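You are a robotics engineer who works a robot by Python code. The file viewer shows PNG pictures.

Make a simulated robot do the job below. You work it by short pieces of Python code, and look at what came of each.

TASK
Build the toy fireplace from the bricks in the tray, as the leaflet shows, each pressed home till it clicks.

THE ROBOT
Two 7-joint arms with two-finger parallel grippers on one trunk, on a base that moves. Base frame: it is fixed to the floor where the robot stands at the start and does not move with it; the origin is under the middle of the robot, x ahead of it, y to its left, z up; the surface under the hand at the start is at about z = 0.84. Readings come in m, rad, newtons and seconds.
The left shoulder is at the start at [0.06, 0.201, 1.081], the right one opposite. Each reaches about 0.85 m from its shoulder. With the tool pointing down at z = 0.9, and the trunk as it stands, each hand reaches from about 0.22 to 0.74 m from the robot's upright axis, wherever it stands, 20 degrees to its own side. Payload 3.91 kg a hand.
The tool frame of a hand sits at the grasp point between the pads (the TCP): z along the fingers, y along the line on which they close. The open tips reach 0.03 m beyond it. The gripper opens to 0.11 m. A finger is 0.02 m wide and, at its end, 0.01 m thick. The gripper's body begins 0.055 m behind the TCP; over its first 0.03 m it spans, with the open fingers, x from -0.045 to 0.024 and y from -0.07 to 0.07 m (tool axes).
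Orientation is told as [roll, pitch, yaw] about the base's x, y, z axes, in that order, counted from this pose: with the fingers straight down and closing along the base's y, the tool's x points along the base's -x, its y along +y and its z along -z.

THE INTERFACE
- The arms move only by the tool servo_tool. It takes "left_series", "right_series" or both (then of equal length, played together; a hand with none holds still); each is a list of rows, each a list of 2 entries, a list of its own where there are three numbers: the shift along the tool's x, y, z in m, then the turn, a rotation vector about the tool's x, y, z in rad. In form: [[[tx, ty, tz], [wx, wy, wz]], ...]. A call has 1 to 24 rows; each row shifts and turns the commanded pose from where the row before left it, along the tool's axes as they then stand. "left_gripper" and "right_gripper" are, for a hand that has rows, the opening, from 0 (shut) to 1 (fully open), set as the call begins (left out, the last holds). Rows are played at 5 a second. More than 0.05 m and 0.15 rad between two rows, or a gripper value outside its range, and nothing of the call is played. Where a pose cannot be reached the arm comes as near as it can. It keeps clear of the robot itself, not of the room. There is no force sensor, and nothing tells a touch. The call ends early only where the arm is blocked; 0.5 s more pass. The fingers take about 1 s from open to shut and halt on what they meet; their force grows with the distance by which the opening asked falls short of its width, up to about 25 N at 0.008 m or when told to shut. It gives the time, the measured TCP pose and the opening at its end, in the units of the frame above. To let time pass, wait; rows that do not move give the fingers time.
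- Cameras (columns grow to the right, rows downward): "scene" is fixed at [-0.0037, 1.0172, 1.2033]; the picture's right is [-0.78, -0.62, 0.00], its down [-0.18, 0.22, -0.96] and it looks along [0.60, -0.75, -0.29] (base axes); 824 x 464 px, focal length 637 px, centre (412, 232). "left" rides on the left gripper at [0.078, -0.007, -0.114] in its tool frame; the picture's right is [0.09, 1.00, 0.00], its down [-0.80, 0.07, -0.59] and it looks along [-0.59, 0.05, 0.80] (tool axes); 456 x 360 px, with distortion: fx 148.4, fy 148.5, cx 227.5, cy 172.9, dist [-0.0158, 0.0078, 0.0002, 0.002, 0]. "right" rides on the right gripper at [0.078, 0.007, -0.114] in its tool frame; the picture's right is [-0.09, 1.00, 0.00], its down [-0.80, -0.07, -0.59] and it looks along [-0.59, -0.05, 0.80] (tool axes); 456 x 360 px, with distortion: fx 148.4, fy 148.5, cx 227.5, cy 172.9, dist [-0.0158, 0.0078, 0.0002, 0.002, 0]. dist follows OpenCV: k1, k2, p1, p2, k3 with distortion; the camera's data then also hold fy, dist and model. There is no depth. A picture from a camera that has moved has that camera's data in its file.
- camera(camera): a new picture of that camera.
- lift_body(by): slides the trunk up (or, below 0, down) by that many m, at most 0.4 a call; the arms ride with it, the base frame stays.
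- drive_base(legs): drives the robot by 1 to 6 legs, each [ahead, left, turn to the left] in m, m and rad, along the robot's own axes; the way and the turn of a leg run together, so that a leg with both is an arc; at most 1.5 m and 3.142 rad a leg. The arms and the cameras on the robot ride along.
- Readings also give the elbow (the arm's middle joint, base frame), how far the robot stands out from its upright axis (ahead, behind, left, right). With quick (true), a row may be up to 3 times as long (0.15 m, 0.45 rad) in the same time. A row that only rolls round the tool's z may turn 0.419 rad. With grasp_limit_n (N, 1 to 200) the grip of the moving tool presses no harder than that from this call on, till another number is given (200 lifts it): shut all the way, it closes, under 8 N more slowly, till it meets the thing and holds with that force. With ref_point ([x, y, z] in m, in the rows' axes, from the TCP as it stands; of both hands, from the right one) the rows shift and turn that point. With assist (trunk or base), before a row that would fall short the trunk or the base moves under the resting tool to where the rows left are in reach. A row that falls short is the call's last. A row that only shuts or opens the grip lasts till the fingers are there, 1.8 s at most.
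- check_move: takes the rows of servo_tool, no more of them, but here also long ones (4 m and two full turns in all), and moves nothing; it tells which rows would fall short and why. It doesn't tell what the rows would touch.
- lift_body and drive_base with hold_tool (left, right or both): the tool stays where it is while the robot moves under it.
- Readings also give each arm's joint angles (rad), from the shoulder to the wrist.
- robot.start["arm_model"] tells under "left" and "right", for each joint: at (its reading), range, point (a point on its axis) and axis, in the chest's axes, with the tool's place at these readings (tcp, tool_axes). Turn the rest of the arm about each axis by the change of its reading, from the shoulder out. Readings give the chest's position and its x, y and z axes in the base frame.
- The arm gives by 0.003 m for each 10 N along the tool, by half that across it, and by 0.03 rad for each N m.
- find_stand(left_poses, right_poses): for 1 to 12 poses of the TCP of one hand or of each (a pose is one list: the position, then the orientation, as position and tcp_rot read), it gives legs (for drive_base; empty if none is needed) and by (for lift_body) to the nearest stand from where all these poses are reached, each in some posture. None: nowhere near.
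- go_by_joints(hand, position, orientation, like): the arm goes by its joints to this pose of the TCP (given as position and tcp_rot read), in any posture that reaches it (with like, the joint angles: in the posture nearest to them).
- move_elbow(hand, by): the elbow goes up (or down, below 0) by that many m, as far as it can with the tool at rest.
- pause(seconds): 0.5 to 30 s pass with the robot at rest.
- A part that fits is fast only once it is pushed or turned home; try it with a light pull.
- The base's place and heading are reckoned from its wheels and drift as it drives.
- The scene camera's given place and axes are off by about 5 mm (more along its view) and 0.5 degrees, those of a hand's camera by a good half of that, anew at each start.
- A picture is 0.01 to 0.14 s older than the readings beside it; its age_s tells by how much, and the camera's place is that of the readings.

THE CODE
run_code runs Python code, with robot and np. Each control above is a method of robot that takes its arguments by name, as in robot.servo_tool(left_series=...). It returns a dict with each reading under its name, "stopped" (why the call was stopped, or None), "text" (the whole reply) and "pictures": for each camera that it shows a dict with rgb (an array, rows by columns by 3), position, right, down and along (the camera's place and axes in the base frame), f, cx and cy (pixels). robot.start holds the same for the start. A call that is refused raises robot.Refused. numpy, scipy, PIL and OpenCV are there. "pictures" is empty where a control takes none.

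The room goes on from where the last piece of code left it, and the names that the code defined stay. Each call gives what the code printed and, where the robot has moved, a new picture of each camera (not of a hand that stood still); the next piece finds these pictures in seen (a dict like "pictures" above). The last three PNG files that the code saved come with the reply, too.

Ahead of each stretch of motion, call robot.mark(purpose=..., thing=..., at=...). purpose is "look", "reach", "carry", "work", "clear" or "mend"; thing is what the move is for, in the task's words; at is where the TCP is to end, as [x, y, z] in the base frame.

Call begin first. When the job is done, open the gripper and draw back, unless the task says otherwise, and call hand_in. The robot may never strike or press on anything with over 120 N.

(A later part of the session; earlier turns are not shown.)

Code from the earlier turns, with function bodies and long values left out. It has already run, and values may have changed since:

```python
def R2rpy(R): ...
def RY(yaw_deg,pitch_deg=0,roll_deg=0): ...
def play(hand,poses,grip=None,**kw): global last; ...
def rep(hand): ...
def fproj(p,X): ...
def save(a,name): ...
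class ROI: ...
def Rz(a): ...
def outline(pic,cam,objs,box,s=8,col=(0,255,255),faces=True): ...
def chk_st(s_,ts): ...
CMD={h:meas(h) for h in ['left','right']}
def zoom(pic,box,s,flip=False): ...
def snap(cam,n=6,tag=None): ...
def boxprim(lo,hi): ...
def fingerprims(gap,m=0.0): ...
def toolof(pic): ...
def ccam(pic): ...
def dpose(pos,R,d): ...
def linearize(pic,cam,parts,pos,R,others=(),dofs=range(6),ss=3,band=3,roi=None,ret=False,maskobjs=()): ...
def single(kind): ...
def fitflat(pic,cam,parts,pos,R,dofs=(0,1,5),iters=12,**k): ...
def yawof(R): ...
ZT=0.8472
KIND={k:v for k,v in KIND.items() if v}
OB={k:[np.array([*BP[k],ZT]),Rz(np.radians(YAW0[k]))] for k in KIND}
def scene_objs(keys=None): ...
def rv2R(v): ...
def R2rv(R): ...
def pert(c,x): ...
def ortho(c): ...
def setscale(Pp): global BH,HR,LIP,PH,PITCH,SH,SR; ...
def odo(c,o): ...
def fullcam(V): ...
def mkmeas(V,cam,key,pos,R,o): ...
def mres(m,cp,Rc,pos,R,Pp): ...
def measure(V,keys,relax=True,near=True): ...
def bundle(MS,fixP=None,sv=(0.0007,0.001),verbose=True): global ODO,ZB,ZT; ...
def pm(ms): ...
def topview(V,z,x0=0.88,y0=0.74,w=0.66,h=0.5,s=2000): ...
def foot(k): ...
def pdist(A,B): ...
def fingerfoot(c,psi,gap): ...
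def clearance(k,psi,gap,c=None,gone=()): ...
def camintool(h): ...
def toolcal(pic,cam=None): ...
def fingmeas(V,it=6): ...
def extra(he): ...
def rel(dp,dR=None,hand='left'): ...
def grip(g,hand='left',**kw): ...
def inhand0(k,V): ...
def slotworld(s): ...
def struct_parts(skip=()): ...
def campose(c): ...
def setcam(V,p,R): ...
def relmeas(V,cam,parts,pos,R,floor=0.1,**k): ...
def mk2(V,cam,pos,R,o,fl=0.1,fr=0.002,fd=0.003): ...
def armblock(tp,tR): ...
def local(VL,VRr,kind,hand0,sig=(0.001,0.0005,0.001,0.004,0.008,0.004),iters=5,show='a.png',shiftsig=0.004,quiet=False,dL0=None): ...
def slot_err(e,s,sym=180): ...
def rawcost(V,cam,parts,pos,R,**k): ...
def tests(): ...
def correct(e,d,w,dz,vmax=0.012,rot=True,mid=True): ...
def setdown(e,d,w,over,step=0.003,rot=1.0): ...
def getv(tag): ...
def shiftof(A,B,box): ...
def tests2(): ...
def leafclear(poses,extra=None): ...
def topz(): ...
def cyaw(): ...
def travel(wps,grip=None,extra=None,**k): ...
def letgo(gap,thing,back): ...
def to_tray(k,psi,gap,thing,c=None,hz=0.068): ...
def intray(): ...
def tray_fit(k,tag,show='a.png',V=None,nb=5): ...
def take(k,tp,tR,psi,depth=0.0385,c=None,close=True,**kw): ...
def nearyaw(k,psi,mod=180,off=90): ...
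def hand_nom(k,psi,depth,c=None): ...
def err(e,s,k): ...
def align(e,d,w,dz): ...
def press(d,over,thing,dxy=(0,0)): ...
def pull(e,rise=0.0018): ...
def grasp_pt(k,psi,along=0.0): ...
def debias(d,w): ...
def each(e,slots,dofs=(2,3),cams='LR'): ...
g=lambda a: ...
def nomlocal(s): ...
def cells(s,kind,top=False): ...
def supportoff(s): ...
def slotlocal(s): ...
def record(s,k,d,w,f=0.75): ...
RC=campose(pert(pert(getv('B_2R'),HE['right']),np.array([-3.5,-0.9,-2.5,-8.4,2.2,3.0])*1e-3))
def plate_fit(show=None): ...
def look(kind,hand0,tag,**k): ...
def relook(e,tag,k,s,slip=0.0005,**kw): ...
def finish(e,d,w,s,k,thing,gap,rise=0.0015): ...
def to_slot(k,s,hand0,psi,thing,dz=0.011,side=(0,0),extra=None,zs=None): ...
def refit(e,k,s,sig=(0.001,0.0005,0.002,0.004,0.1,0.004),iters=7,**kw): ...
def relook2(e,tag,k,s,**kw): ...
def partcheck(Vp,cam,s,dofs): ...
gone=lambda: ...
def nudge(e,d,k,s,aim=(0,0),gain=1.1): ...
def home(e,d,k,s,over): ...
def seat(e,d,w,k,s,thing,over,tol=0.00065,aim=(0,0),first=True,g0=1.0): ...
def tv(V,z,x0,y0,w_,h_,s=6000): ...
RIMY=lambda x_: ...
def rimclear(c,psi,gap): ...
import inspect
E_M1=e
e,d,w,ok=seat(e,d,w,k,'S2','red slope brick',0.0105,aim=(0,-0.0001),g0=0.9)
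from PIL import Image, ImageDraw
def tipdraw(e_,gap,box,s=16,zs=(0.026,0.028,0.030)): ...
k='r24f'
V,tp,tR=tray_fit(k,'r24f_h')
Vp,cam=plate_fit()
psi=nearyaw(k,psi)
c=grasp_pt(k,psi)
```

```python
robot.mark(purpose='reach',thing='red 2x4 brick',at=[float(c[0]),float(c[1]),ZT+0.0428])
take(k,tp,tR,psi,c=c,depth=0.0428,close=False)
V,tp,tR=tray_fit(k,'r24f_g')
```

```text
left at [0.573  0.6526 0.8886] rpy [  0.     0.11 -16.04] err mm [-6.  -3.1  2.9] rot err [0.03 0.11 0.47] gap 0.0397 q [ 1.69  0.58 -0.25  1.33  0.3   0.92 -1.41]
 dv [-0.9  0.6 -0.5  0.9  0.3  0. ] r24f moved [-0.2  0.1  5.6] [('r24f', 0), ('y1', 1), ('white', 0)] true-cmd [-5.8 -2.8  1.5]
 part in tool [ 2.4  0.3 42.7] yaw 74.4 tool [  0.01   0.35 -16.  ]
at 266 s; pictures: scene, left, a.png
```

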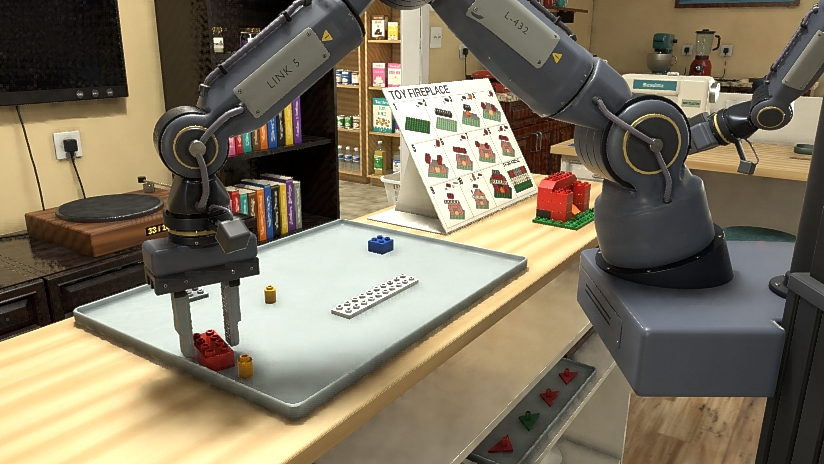

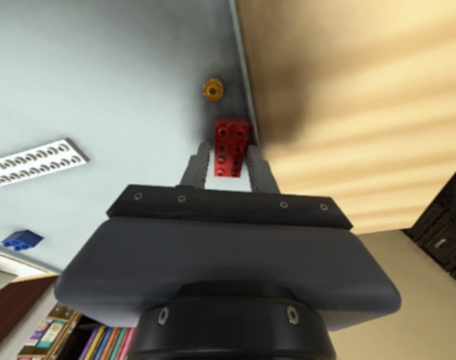

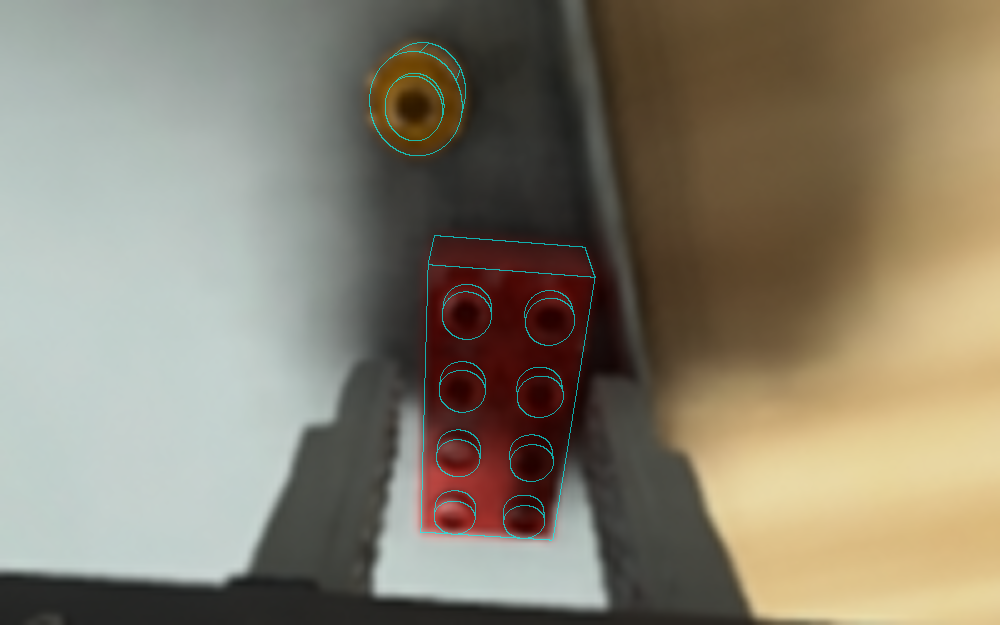

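```python
POFF=np.array([-.0055,-.0078,-.001])
grip(0.0)
hand0=hand_nom(k,psi,0.0425,c)
to_slot(k,'M2',hand0,-90,'red 2x4 brick',side=(0,0))
e=look(KIND[k],hand0,'M2_h',dL0=POFF); d,w=debias(*err(e,'M2',k)); print(d*1e3,np.degrees(w))
```

```text
left at [0.573  0.6527 0.8883] rpy [  0.     0.17 -16.04] err mm [-6.  -3.   2.6] rot err [0.05 0.16 0.47] gap 0.0309 q [ 1.69  0.58 -0.25  1.33  0.3   0.92 -1.41]
 rows 23 leaflet clearance 0.079
left at [ 0.5684 -0.1847  0.9791] rpy [  0.11   0.11 -86.23] err mm [-1.1 -0.9  2.7] rot err [ 0.12 -0.11  0.54] gap 0.0304 q [ 0.15  0.87  0.52  1.24 -0.77  1.29 -0.1 ]
 dL [-5.4 -6.7  0.6 -3.1  2.7  1. ] dR [-0.1 -0.2  0.1  1.8 -0.6 -0.2] dHand [ 0.5 -0.  -0.8 -0.6  1.1 -0.6] plate [-1.  -0.3 -3.2] step 0.28 [('Ls', 1.3, 6.3), ('Lh', 1.4, 8.1), ('Rs', 1.5, 5.0), ('Rh', 4.6, 15.0)]
 true-reading [-4.3 -5.8 -2.1] true-cmd [-5.4 -6.7  0.6] in hand [ 2.7 -0.5 41.7]
 part - slot M2: mm [ 1.26  2.05 13.43] deg [ 0.14 -0.19  0.74]
[ 1.1506  2.1111 13.4325] [ 0.1502 -0.187   0.6269]
at 272 s; pictures: scene, left, a.png
```

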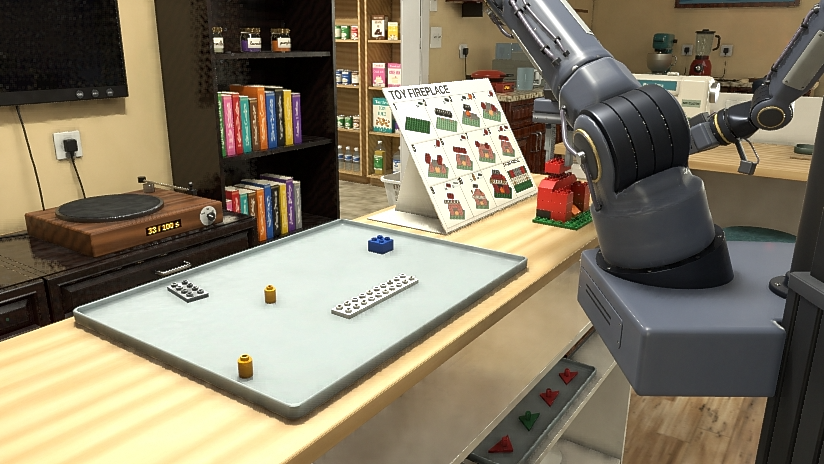

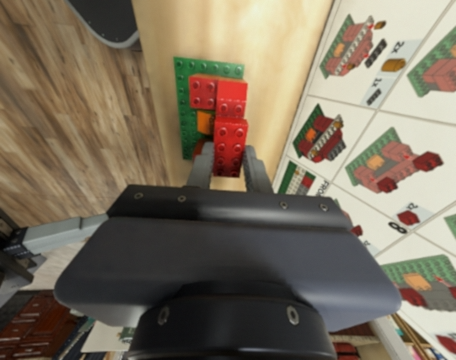

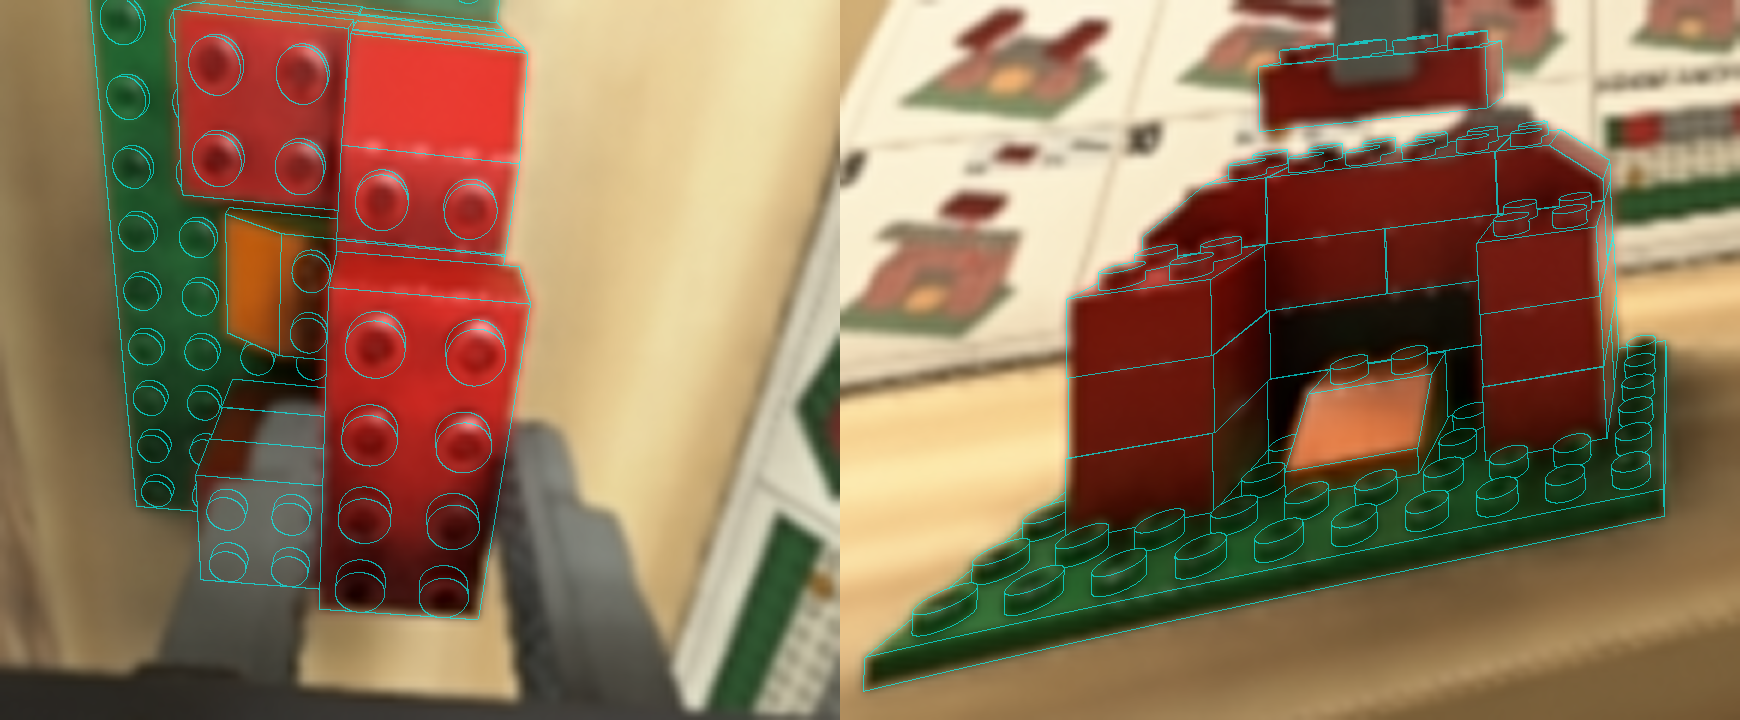

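```python
e,d,w,ok=seat(e,d,w,k,'M2','red 2x4 brick',0.012,aim=(0,-0.0001),g0=1.0); print(ok,d*1e3,np.degrees(w))
```

```text
left at [ 0.5669 -0.1892  0.9713] rpy [ -0.06   0.11 -87.2 ] err mm [-1.5 -3.2  2.6] rot err [0.11 0.06 0.19] gap 0.0304 q [ 0.14  0.89  0.51  1.24 -0.78  1.28 -0.11]
 dL [-6.3 -7.8  0.3 -2.1  0.8  1.2] dR [-0.1 -0.2  0.   1.6 -0.6 -0.2] dHand [ 0.2 -0.1 -0.1  0.3  3.   0.5] plate [-0.2 -0.2 -2.1] step 0.2 [('Ls', 0.6, 6.2), ('Lh', 2.2, 7.9), ('Rs', 0.7, 4.6), ('Rh', 3.2, 7.7)]
 true-reading [-4.8 -4.6 -2.3] true-cmd [-6.3 -7.8  0.3] in hand [ 2.9 -0.6 41.6]
 part - slot M2: mm [-0.81 -0.67  5.41] deg [ 0.37 -0.06 -0.22]
left at [ 0.5686 -0.1885  0.968 ] rpy [  0.11   0.11 -87.09] err mm [-0.3 -2.9  3.4] rot err [ 0.12 -0.11  0.31] gap 0.0304 q [ 0.15  0.89  0.51  1.24 -0.78  1.27 -0.11]
 dL [-5.8 -7.6  2.3 -0.8  1.9 -0.3] dR [ 0.  -0.2 -0.   1.2  0.   0. ] dHand [ 0.2 -0.  -0.   1.1  8.3  0.3] plate [ 0.3 -0.2 -2.2] step 0.15 [('Ls', 0.6, 6.4), ('Lh', 1.4, 8.1), ('Rs', 0.5, 4.5), ('Rh', 0.8, 5.9)]
 true-reading [-5.5 -4.7 -1.1] true-cmd [-5.8 -7.6  2.3] in hand [ 3.1 -0.6 41.6]
 part - slot M2: mm [-0.12  0.38  3.39] deg [0.65 0.02 0.05]
left at [ 0.5677 -0.1882  0.9648] rpy [  0.11   0.11 -87.09] err mm [-1.2 -2.6 11.3] rot err [ 0.12 -0.11  0.31] gap 0.0304 q [ 0.15  0.9   0.5   1.24 -0.78  1.26 -0.11]
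 dL [-5.6 -7.9  9.6 -1.6  1.4 -0.3] dR [ 0.  -0.3 -0.1  1.1  0.2  0.1] dHand [ 0.1 -0.  -0.3  2.7  7.1  0.8] plate [ 0.3 -0.2 -1.1] step 0.14 [('Ls', 0.4, 6.1), ('Lh', 2.0, 7.6), ('Rs', 0.4, 4.7), ('Rh', 1.2, 4.9)]
 true-reading [-4.4 -5.3 -1.7] true-cmd [-5.6 -7.9  9.6] in hand [ 3.2 -0.7 41.3]
 part - slot M2: mm [-0.2   0.36 -0.19] deg [0.53 0.01 0.04]
 sank 3.6 mm
True [-0.2122  0.3476 -0.193 ] [ 0.5284  0.033  -0.0773]
at 275 s; pictures: scene, left, a.png
```

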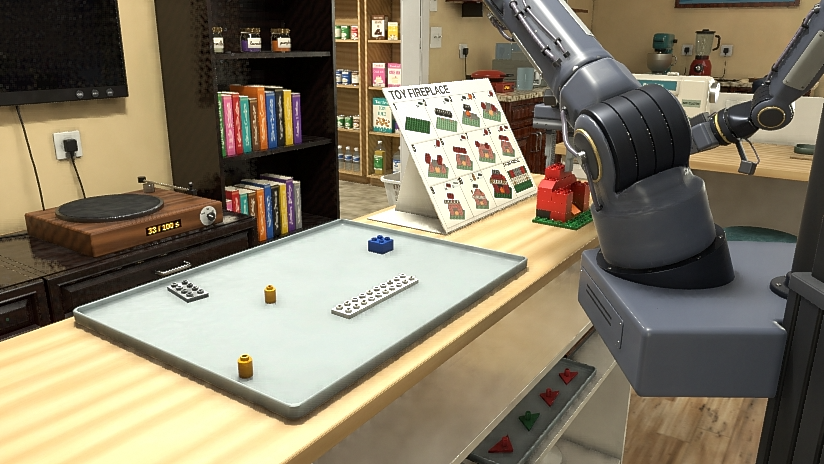

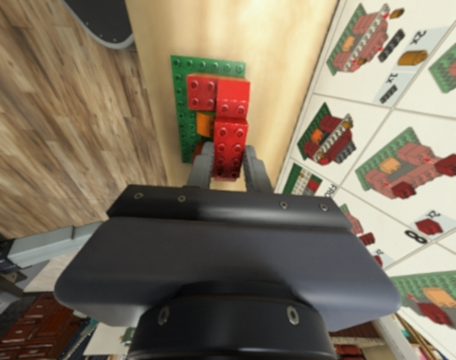

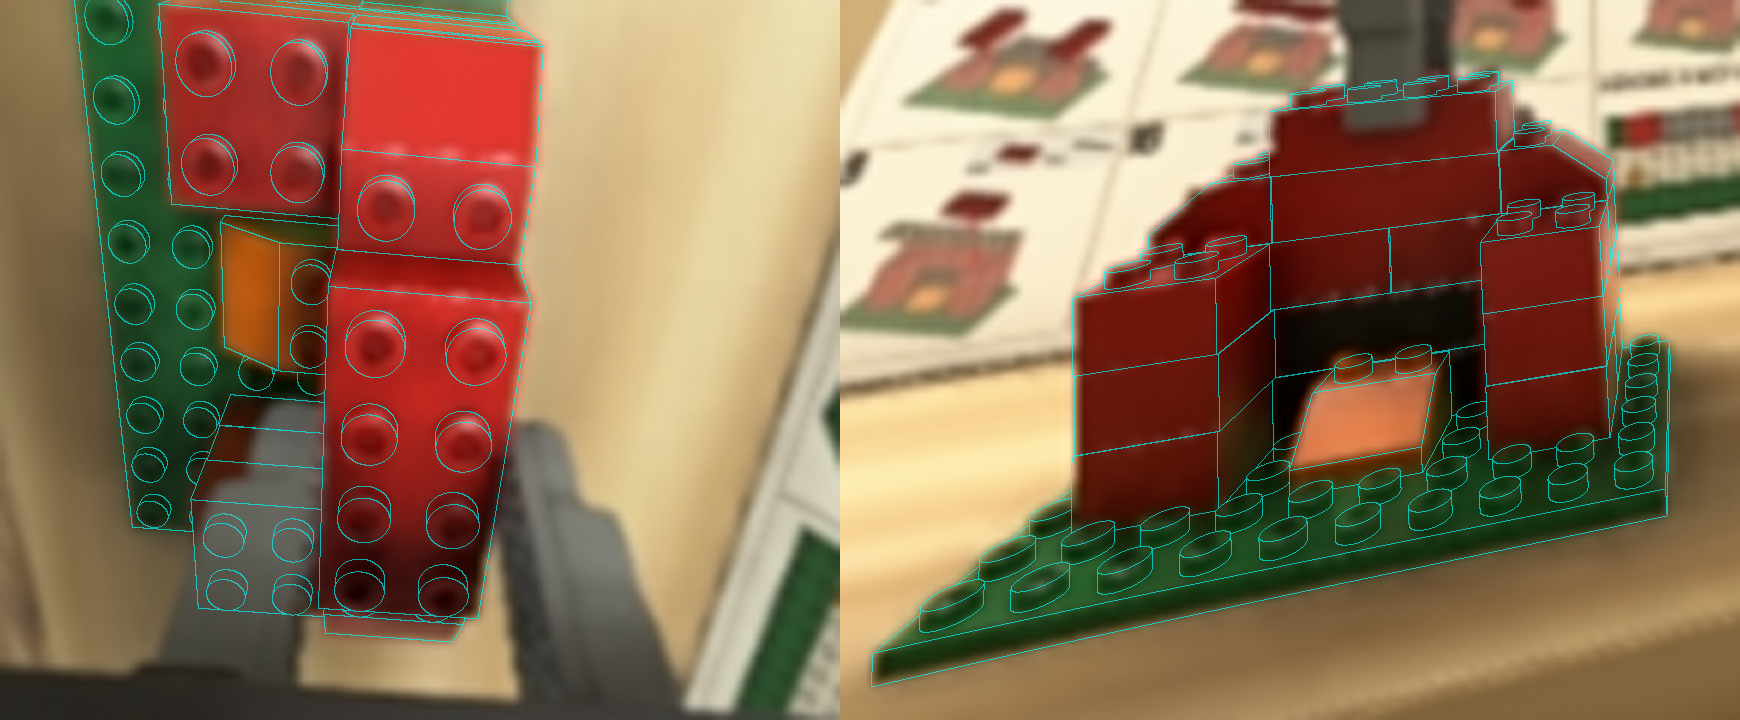

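```python
finish(e,d,w,'M2',k,'red 2x4 brick',0.0405,rise=0.002)
k='white'; psi=nearyaw(k,-86); c=grasp_pt(k,psi,along=0.076); print(psi,c,OB[k][0],clearance(k,psi,0.0405,c=c,gone=gone()))
to_tray(k,psi,0.0405,'white 2x10 plate',c=c,hz=0.055)
V,tp,tR=tray_fit(k,'white_h'); Vp,cam=plate_fit(); partcheck(Vp,cam,'M2',(2,3)); save(g(zoom(Vp,(235,35,400,165),7,True)),'b.png')
psi=nearyaw(k,psi); c=grasp_pt(k,psi,along=0.076); print(psi,c)
```

```text
left at [ 0.5682 -0.1882  0.9678] rpy [ -0.11   0.23 -87.15] err mm [-0.7 -2.6  0.5] rot err [0.22 0.13 0.25] gap 0.0305 q [ 0.14  0.89  0.5   1.24 -0.77  1.27 -0.11]
 PULL: hand rose 3.0 mm; plate rose 2.0 mm (right cam); plate moved against hand [-0.02 -0.03 -0.06]
 as built M2 [0.56 0.07 3.46]
left at [ 0.5691 -0.1884  0.965 ] rpy [  0.06   0.11 -87.03] err mm [ 0.2 -2.8  0.7] rot err [ 0.12 -0.05  0.37] gap 0.0402 q [ 0.15  0.89  0.5   1.24 -0.78  1.26 -0.12]
-86.0038892056568 [0.5517 0.3207 0.8445] [0.5457 0.3985 0.8445] [('blue', 98.8), ('y2', 173.9)]
 rows 15 leaflet clearance 0.094
left at [0.5498 0.3195 0.9008] rpy [  0.06   0.   -85.71] err mm [-4.7 -1.7 -0.9] rot err [ 0.   -0.06  0.29] gap 0.0402 q [ 1.19  0.14  0.07  2.22 -0.34  0.49 -1.45]
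 dv [-1.6  0.7 -0.1 -0.  -0.4 -0.5] white moved [0.7 0.3 2.3] [('white', 0)] true-cmd [-5.4 -3.4 -1. ]
 part in tool [80.8  3.5 56.4] yaw 4.1 tool [  0.12   0.12 -85.55]
 plate [ 0.5322 -0.1914  0.8396] 2.87 moved [1.7 0.4 0. ] 5.9
 check M2 [-0.    0.    0.67] [ 0.71  0.   -0.  ] 5.3
-85.87401845543151 [0.5525 0.321  0.8445]
at 280 s; pictures: scene, left, a.png, b.png
```

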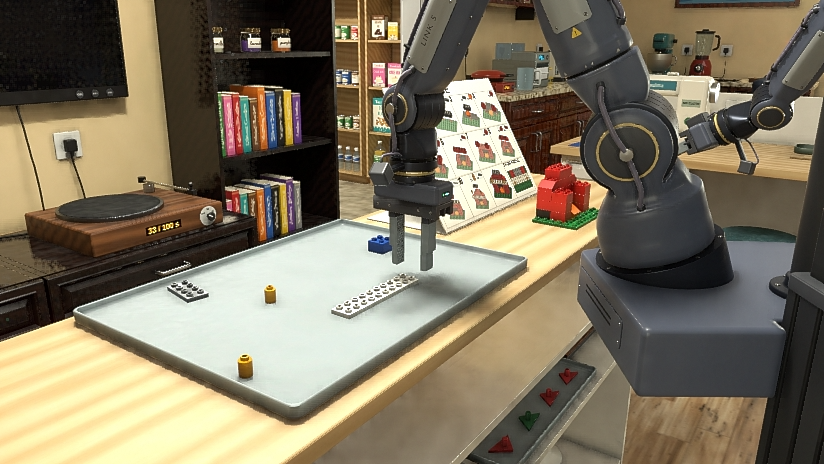

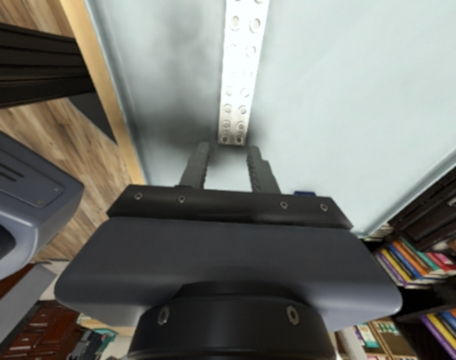

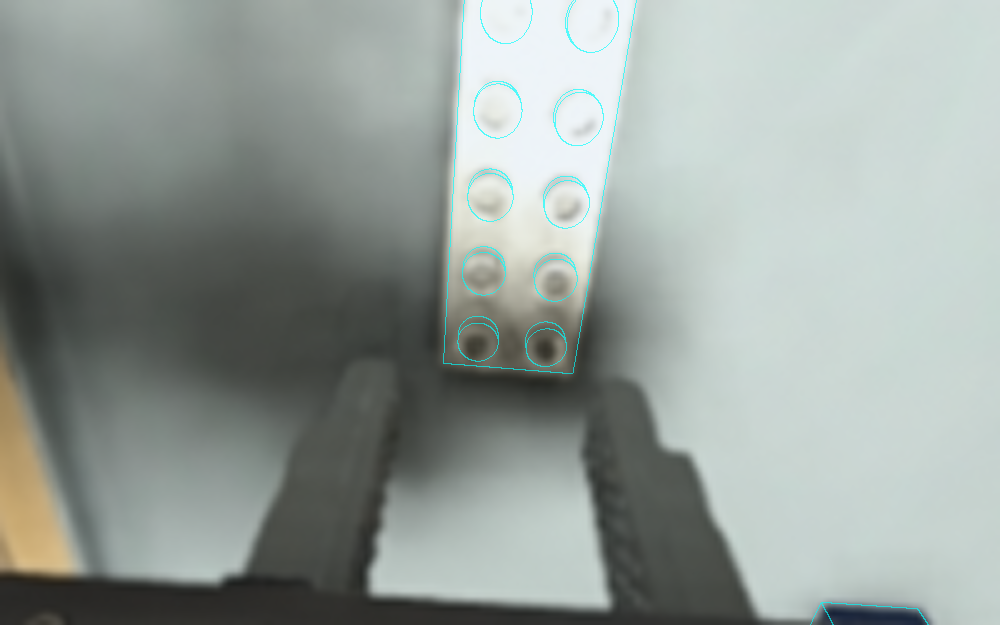

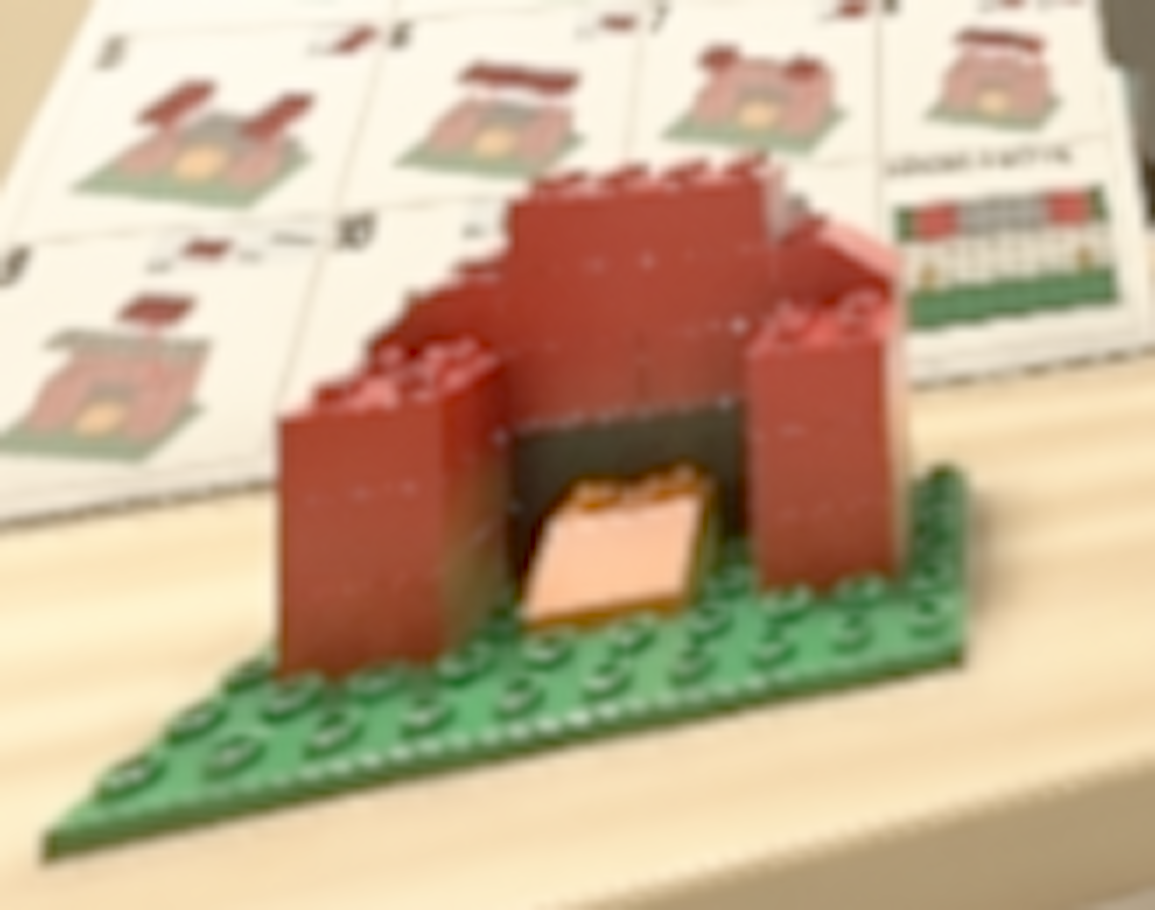

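```python
robot.mark(purpose='reach',thing='white 2x10 plate',at=[float(c[0]),float(c[1]),ZT+0.0308])
take(k,tp,tR,psi,c=c,depth=0.0308,close=False)
V,tp,tR=tray_fit(k,'white_g')
S=snap('scene',4); save(zoom(S,(380,235,460,305),10),'b.png')
```

```text
left at [0.5548 0.3227 0.878 ] rpy [ -0.06   0.11 -86.17] err mm [-3.1 -1.7  1.2] rot err [0.11 0.06 0.15] gap 0.0402 q [ 1.19  0.22  0.04  2.2  -0.38  0.42 -1.44]
 dv [0.1 0.3 0.2 0.6 0.3 0.3] white moved [-0.1  0.2 -5.9] [('white', 0)] true-cmd [-2.  -2.2 -0.5]
 part in tool [77.  -4.5 32.1] yaw 3.8 tool [  0.07   0.21 -86.16]
at 282 s; pictures: scene, left, a.png, b.png
```

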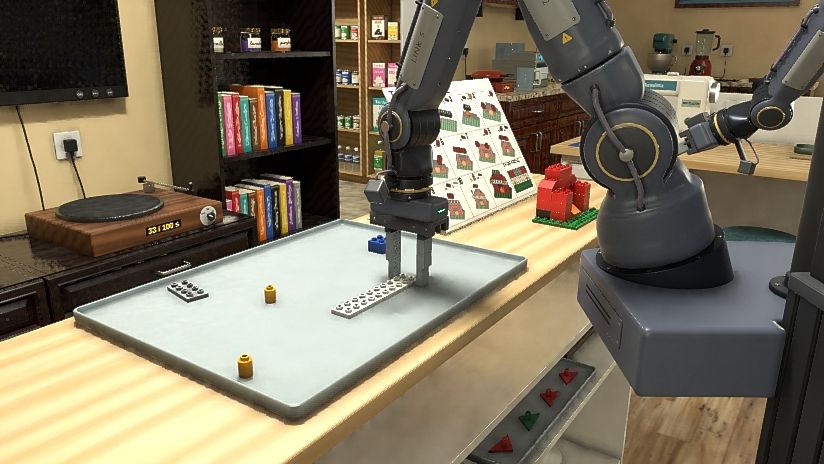

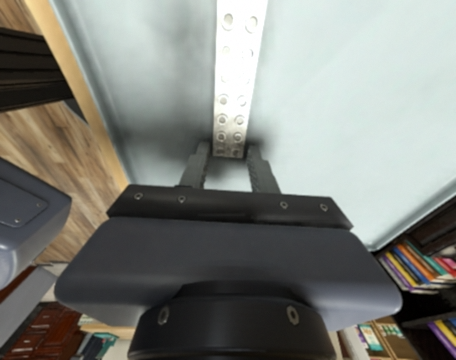

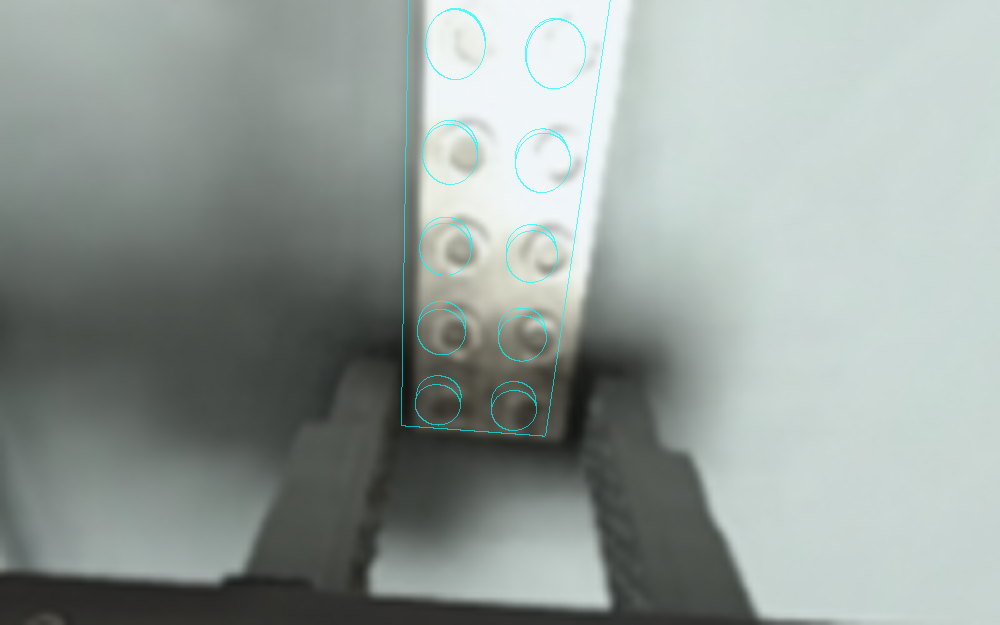

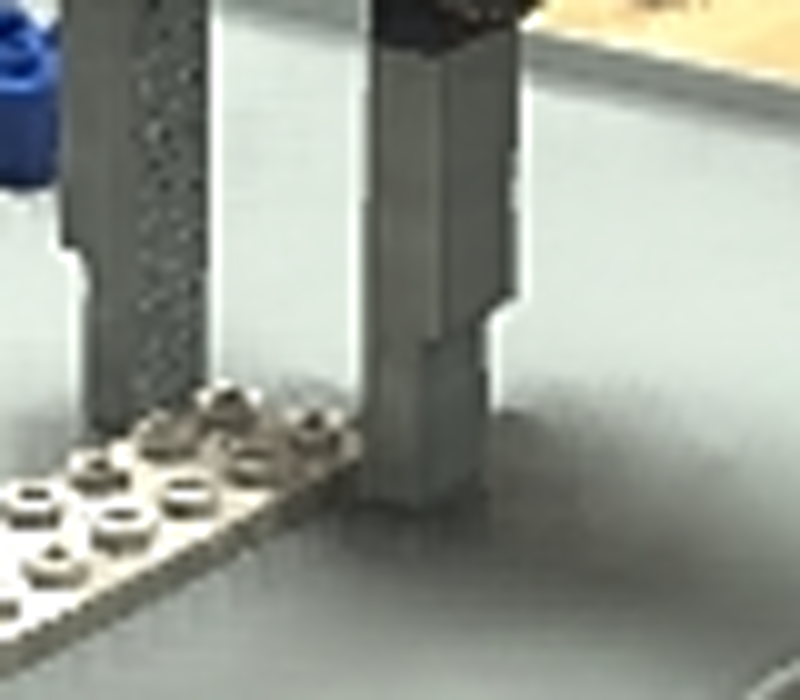

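```python
cam=ccam(V); tp0,tR0=toolof(V)
print(tp0, CMD['left'][0], tp)
Rw=np.diag([-1.,1,-1])@Rz(np.radians(90))
res_=[]
for z0 in (0.030,0.032):
    hp=np.array([0.0775,-0.0008,z0]); pw=tp0+tR0@hp; Rwld=Rz(np.radians(yawof(OB['white'][1])))
    for dofs in ((0,1,5),(0,1,2,5)):
        p_,R_,o=fitflat(V,cam,single('p210'),pw,Rwld,dofs=dofs,iters=12)
        print(z0,dofs,(tR0.T@(p_-tp0)*1e3).round(2),round(yawof(R_)-np.degrees(R2rpy(tR0)[2]),2),round(o['rms'],1))
save(outline(V,cam,[(pr,p_+R_@lp,R_@lR,g_) for pr,lp,lR,g_ in single('p210')],(180,0,290,175),7),'a.png')
print(np.degrees(R2rpy(tR0)))
```

```text
[0.5558 0.3225 0.8763] [0.5579 0.3244 0.8768] [0.5559 0.3222 0.8763]
0.03 (0, 1, 5) [77.46 -1.34 30.  ] 90.22 12.5
0.03 (0, 1, 2, 5) [76.94 -1.35 31.8 ] 90.25 12.2
0.032 (0, 1, 5) [76.89 -1.34 32.  ] 90.25 12.2
0.032 (0, 1, 2, 5) [76.87 -1.34 31.87] 90.25 12.2
[  0.0476   0.1794 -86.1555]
at 282 s; pictures: a.png
```

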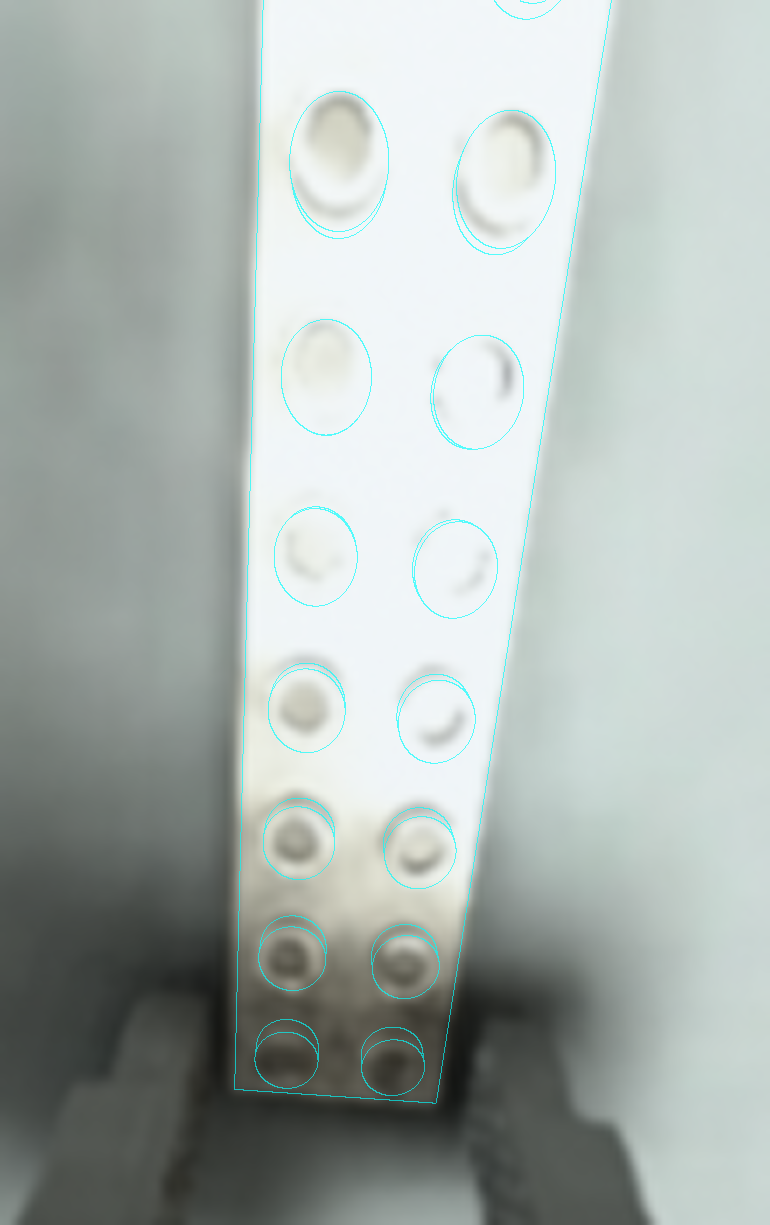

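```python
p,R=CMD['left']
q=p+R@np.array([-0.0008,-0.0005,0.0008])
play('left',[(q,R)]); rep('left')
V1=ortho(snap('left',6,'white_g1'))
grip(0.0)
V2=ortho(snap('left',6,'white_g2'))
for V_ in (V1,V2):
    cam=ccam(V_); tp0,tR0=toolof(V_)
    hp=np.array([0.078,-0.0006,0.031]); pw=tp0+tR0@hp; Rwld=Rz(np.radians(yawof(OB['white'][1])))
    for dofs in ((0,1,2,5),):
        p_,R_,o=fitflat(V_,cam,single('p210'),pw,Rwld,dofs=dofs,iters=12)
        print(dofs,(tR0.T@(p_-tp0)*1e3).round(2),round(yawof(R_)-np.degrees(R2rpy(tR0)[2]),2),round(o['rms'],1))
save(outline(V_,cam,[(pr,p_+R_@lp,R_@lR,g_) for pr,lp,lR,g_ in single('p210')],(180,0,290,175),7),'a.png')
```

```text
left at [0.5544 0.3221 0.8753] rpy [ -0.06   0.11 -86.17] err mm [-3.1 -1.5 -0.7] rot err [0.11 0.06 0.15] gap 0.0402 q [ 1.18  0.22  0.04  2.2  -0.38  0.42 -1.43]
left at [0.5542 0.322  0.8755] rpy [ -0.17   0.17 -86.17] err mm [-3.3 -1.6 -0.5] rot err [0.16 0.18 0.15] gap 0.031 q [ 1.18  0.22  0.04  2.2  -0.38  0.42 -1.43]
(0, 1, 2, 5) [77.96 -1.55 31.48] 90.3 12.0
(0, 1, 2, 5) [78.03 -0.94 31.34] 90.56 12.2
at 283 s; pictures: scene, left, a.png
```

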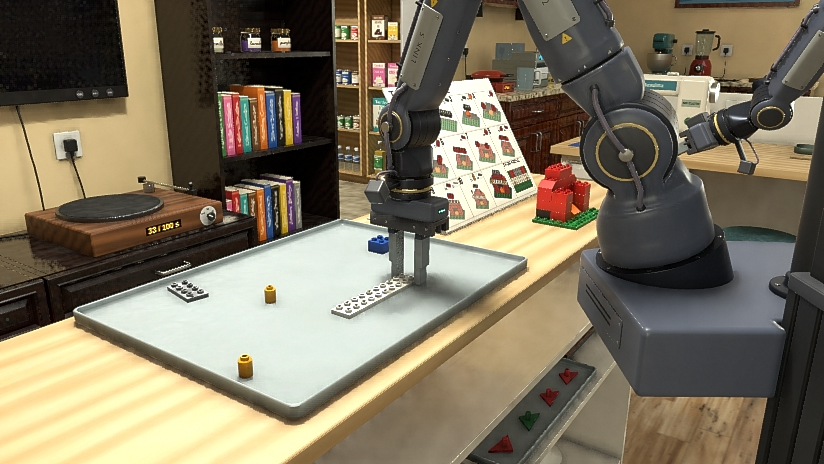

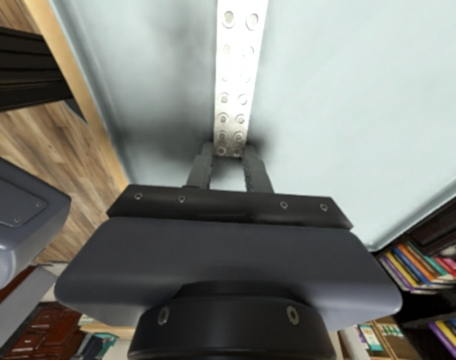

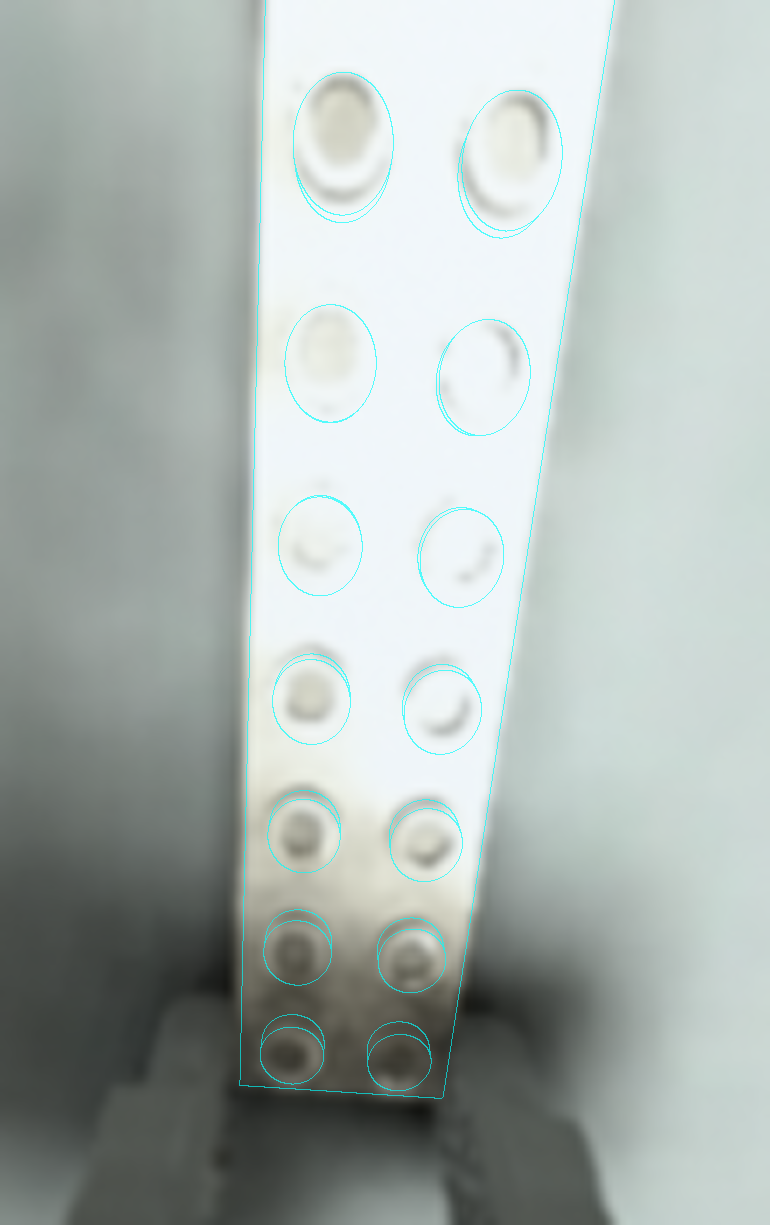

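```python
p,R=CMD['left']
hand0=(np.array([0.0783,-0.0007,0.0308]),hand_nom(k,psi,0.0308,c)[1]); print(hand0)
sp,sR=slotworld('MP'); Rn=RY(-90+yawof(OB['base'][1]))
robot.mark(purpose='carry',thing='white 2x10 plate',at=(sp-Rn@hand0[0]).tolist())
play('left',[(p+[0,0,z],R) for z in (0.003,0.012,0.028,0.040)]); rep('left')
V3=ortho(snap('left',6,'white_l'))
cam=ccam(V3); tp0,tR0=toolof(V3)
pw=tp0+tR0@hand0[0]; Rwld=tR0@hand0[1]
for dofs in ((0,1,2,5),(0,1,2,3,5)):
    p_,R_,o=fitflat(V3,cam,single('p210'),pw,Rwld,dofs=dofs,iters=12)
    print(dofs,(tR0.T@(p_-tp0)*1e3).round(2),np.degrees(R2rv(R_@Rwld.T)).round(2),round(o['rms'],1))
save(outline(V3,cam,[(pr,p_+R_@lp,R_@lR,g_) for pr,lp,lR,g_ in single('p210')],(180,0,290,175),7),'a.png')
S=snap('scene',4); save(zoom(S,(320,215,460,325),8),'b.png')
```

```text
(array([ 0.0783, -0.0007,  0.0308]), array([[-0.,  1.,  0.],
       [ 1.,  0.,  0.],
       [ 0.,  0., -1.]]))
left at [0.5546 0.3225 0.9178] rpy [ -0.11  -0.   -86.12] err mm [-2.9 -1.1  1.8] rot err [-0.01  0.11  0.21] gap 0.031 q [ 1.19  0.1   0.07  2.19 -0.3   0.56 -1.5 ]
(0, 1, 2, 5) [77.98 -1.   31.31] [ 0.  -0.   0.5] 12.9
(0, 1, 2, 3, 5) [78.09 -1.06 32.76] [-1.78 -0.13  0.65] 12.9
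at 284 s; pictures: scene, left, a.png, b.png
```

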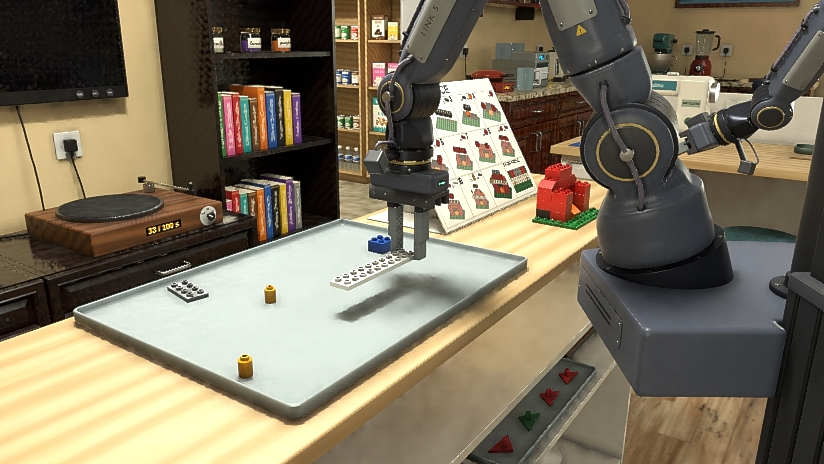

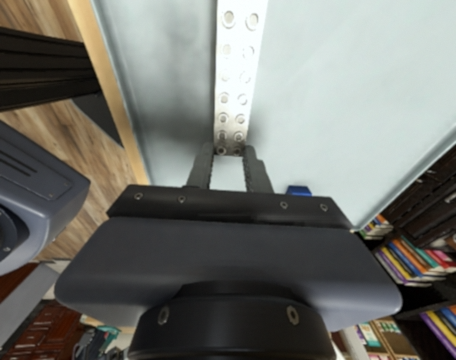

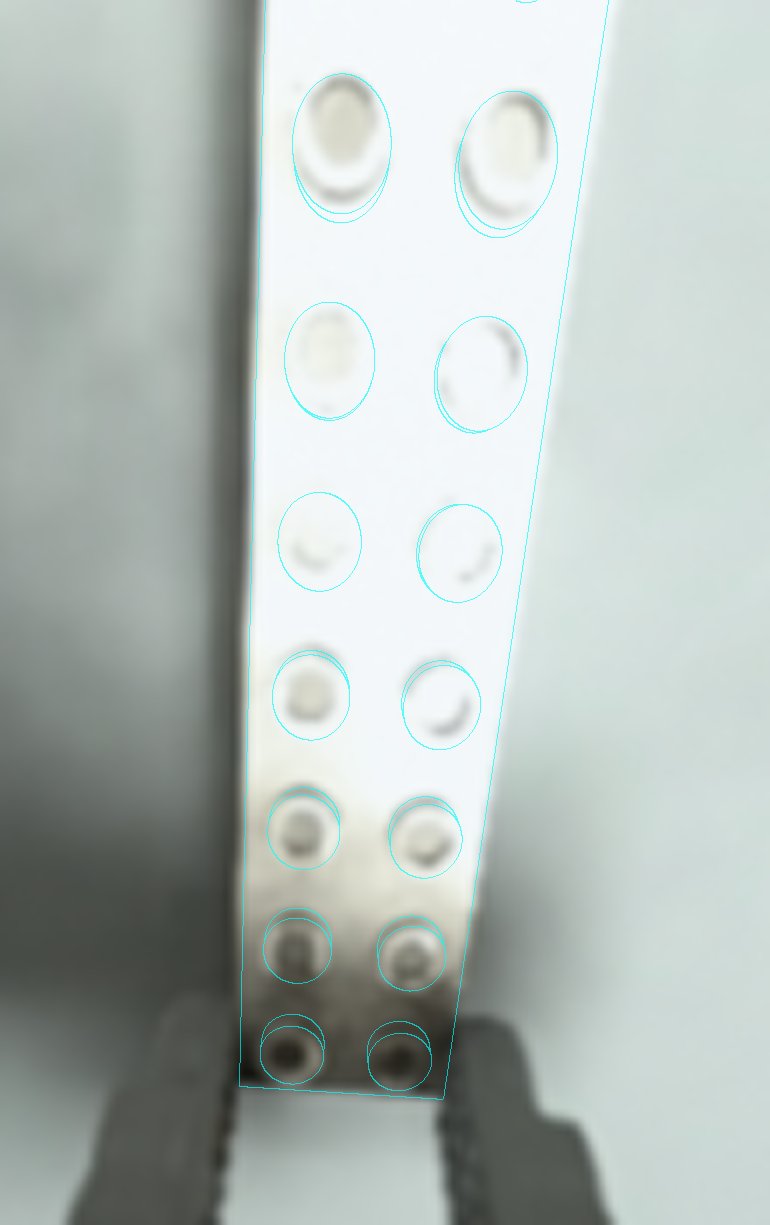

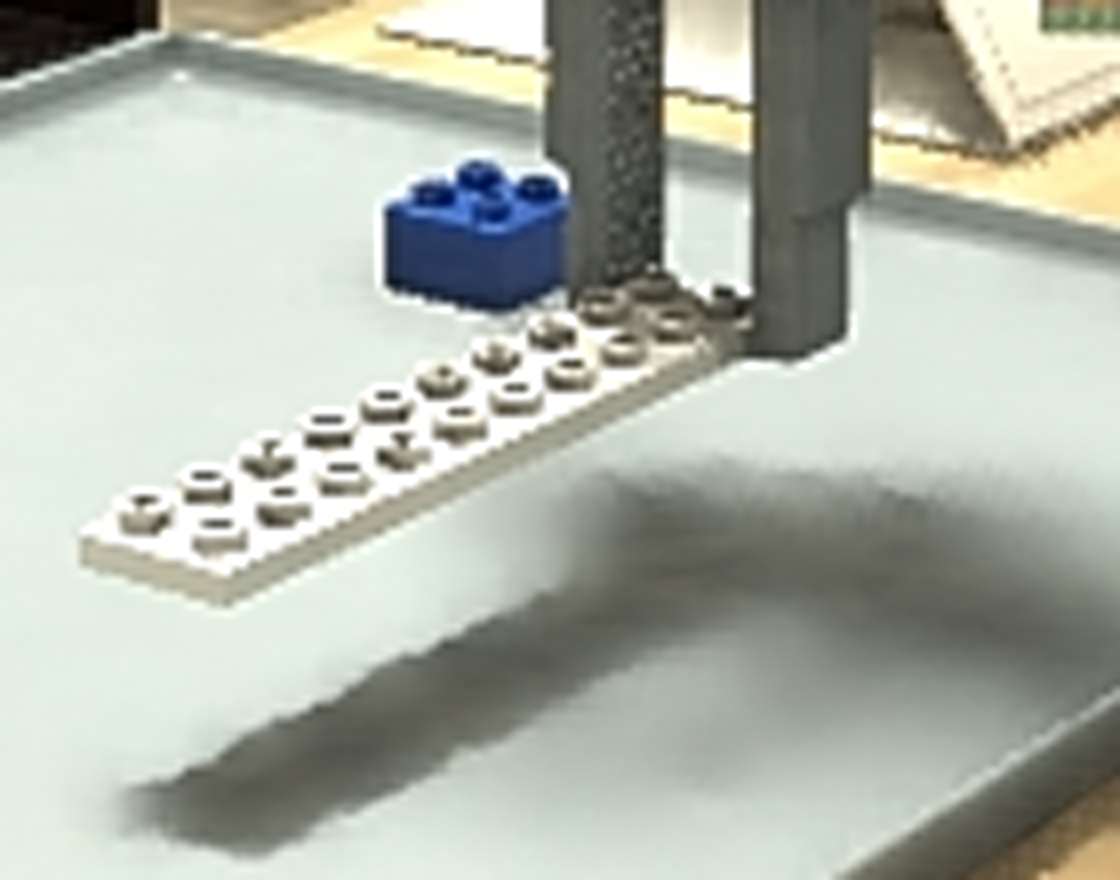

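```python
POFF=np.array([-.0045,-.0078,-.0005])
to_slot(k,'MP',hand0,-90.7,'white 2x10 plate',side=(-0.005,-0.001),dz=0.012)
VL=ortho(snap('left',6,'MP_h'));VRr=ortho(snap('right',6,'MP_hR'))
save(g(zoom(VRr,(225,35,400,165),7,True)),'b.png'); save(zoom(VL,(150,0,310,190),6),'c.png')
```

```text
rows 17 leaflet clearance 0.102
left at [ 0.5334 -0.2645  0.9451] rpy [ -0.23   0.06 -87.66] err mm [-2.2 -1.3 -1.1] rot err [0.05 0.23 0.11] gap 0.031 q [-0.    1.1   0.51  0.98 -0.82  1.34 -0.07]
at 288 s; pictures: scene, left, b.png, c.png
```

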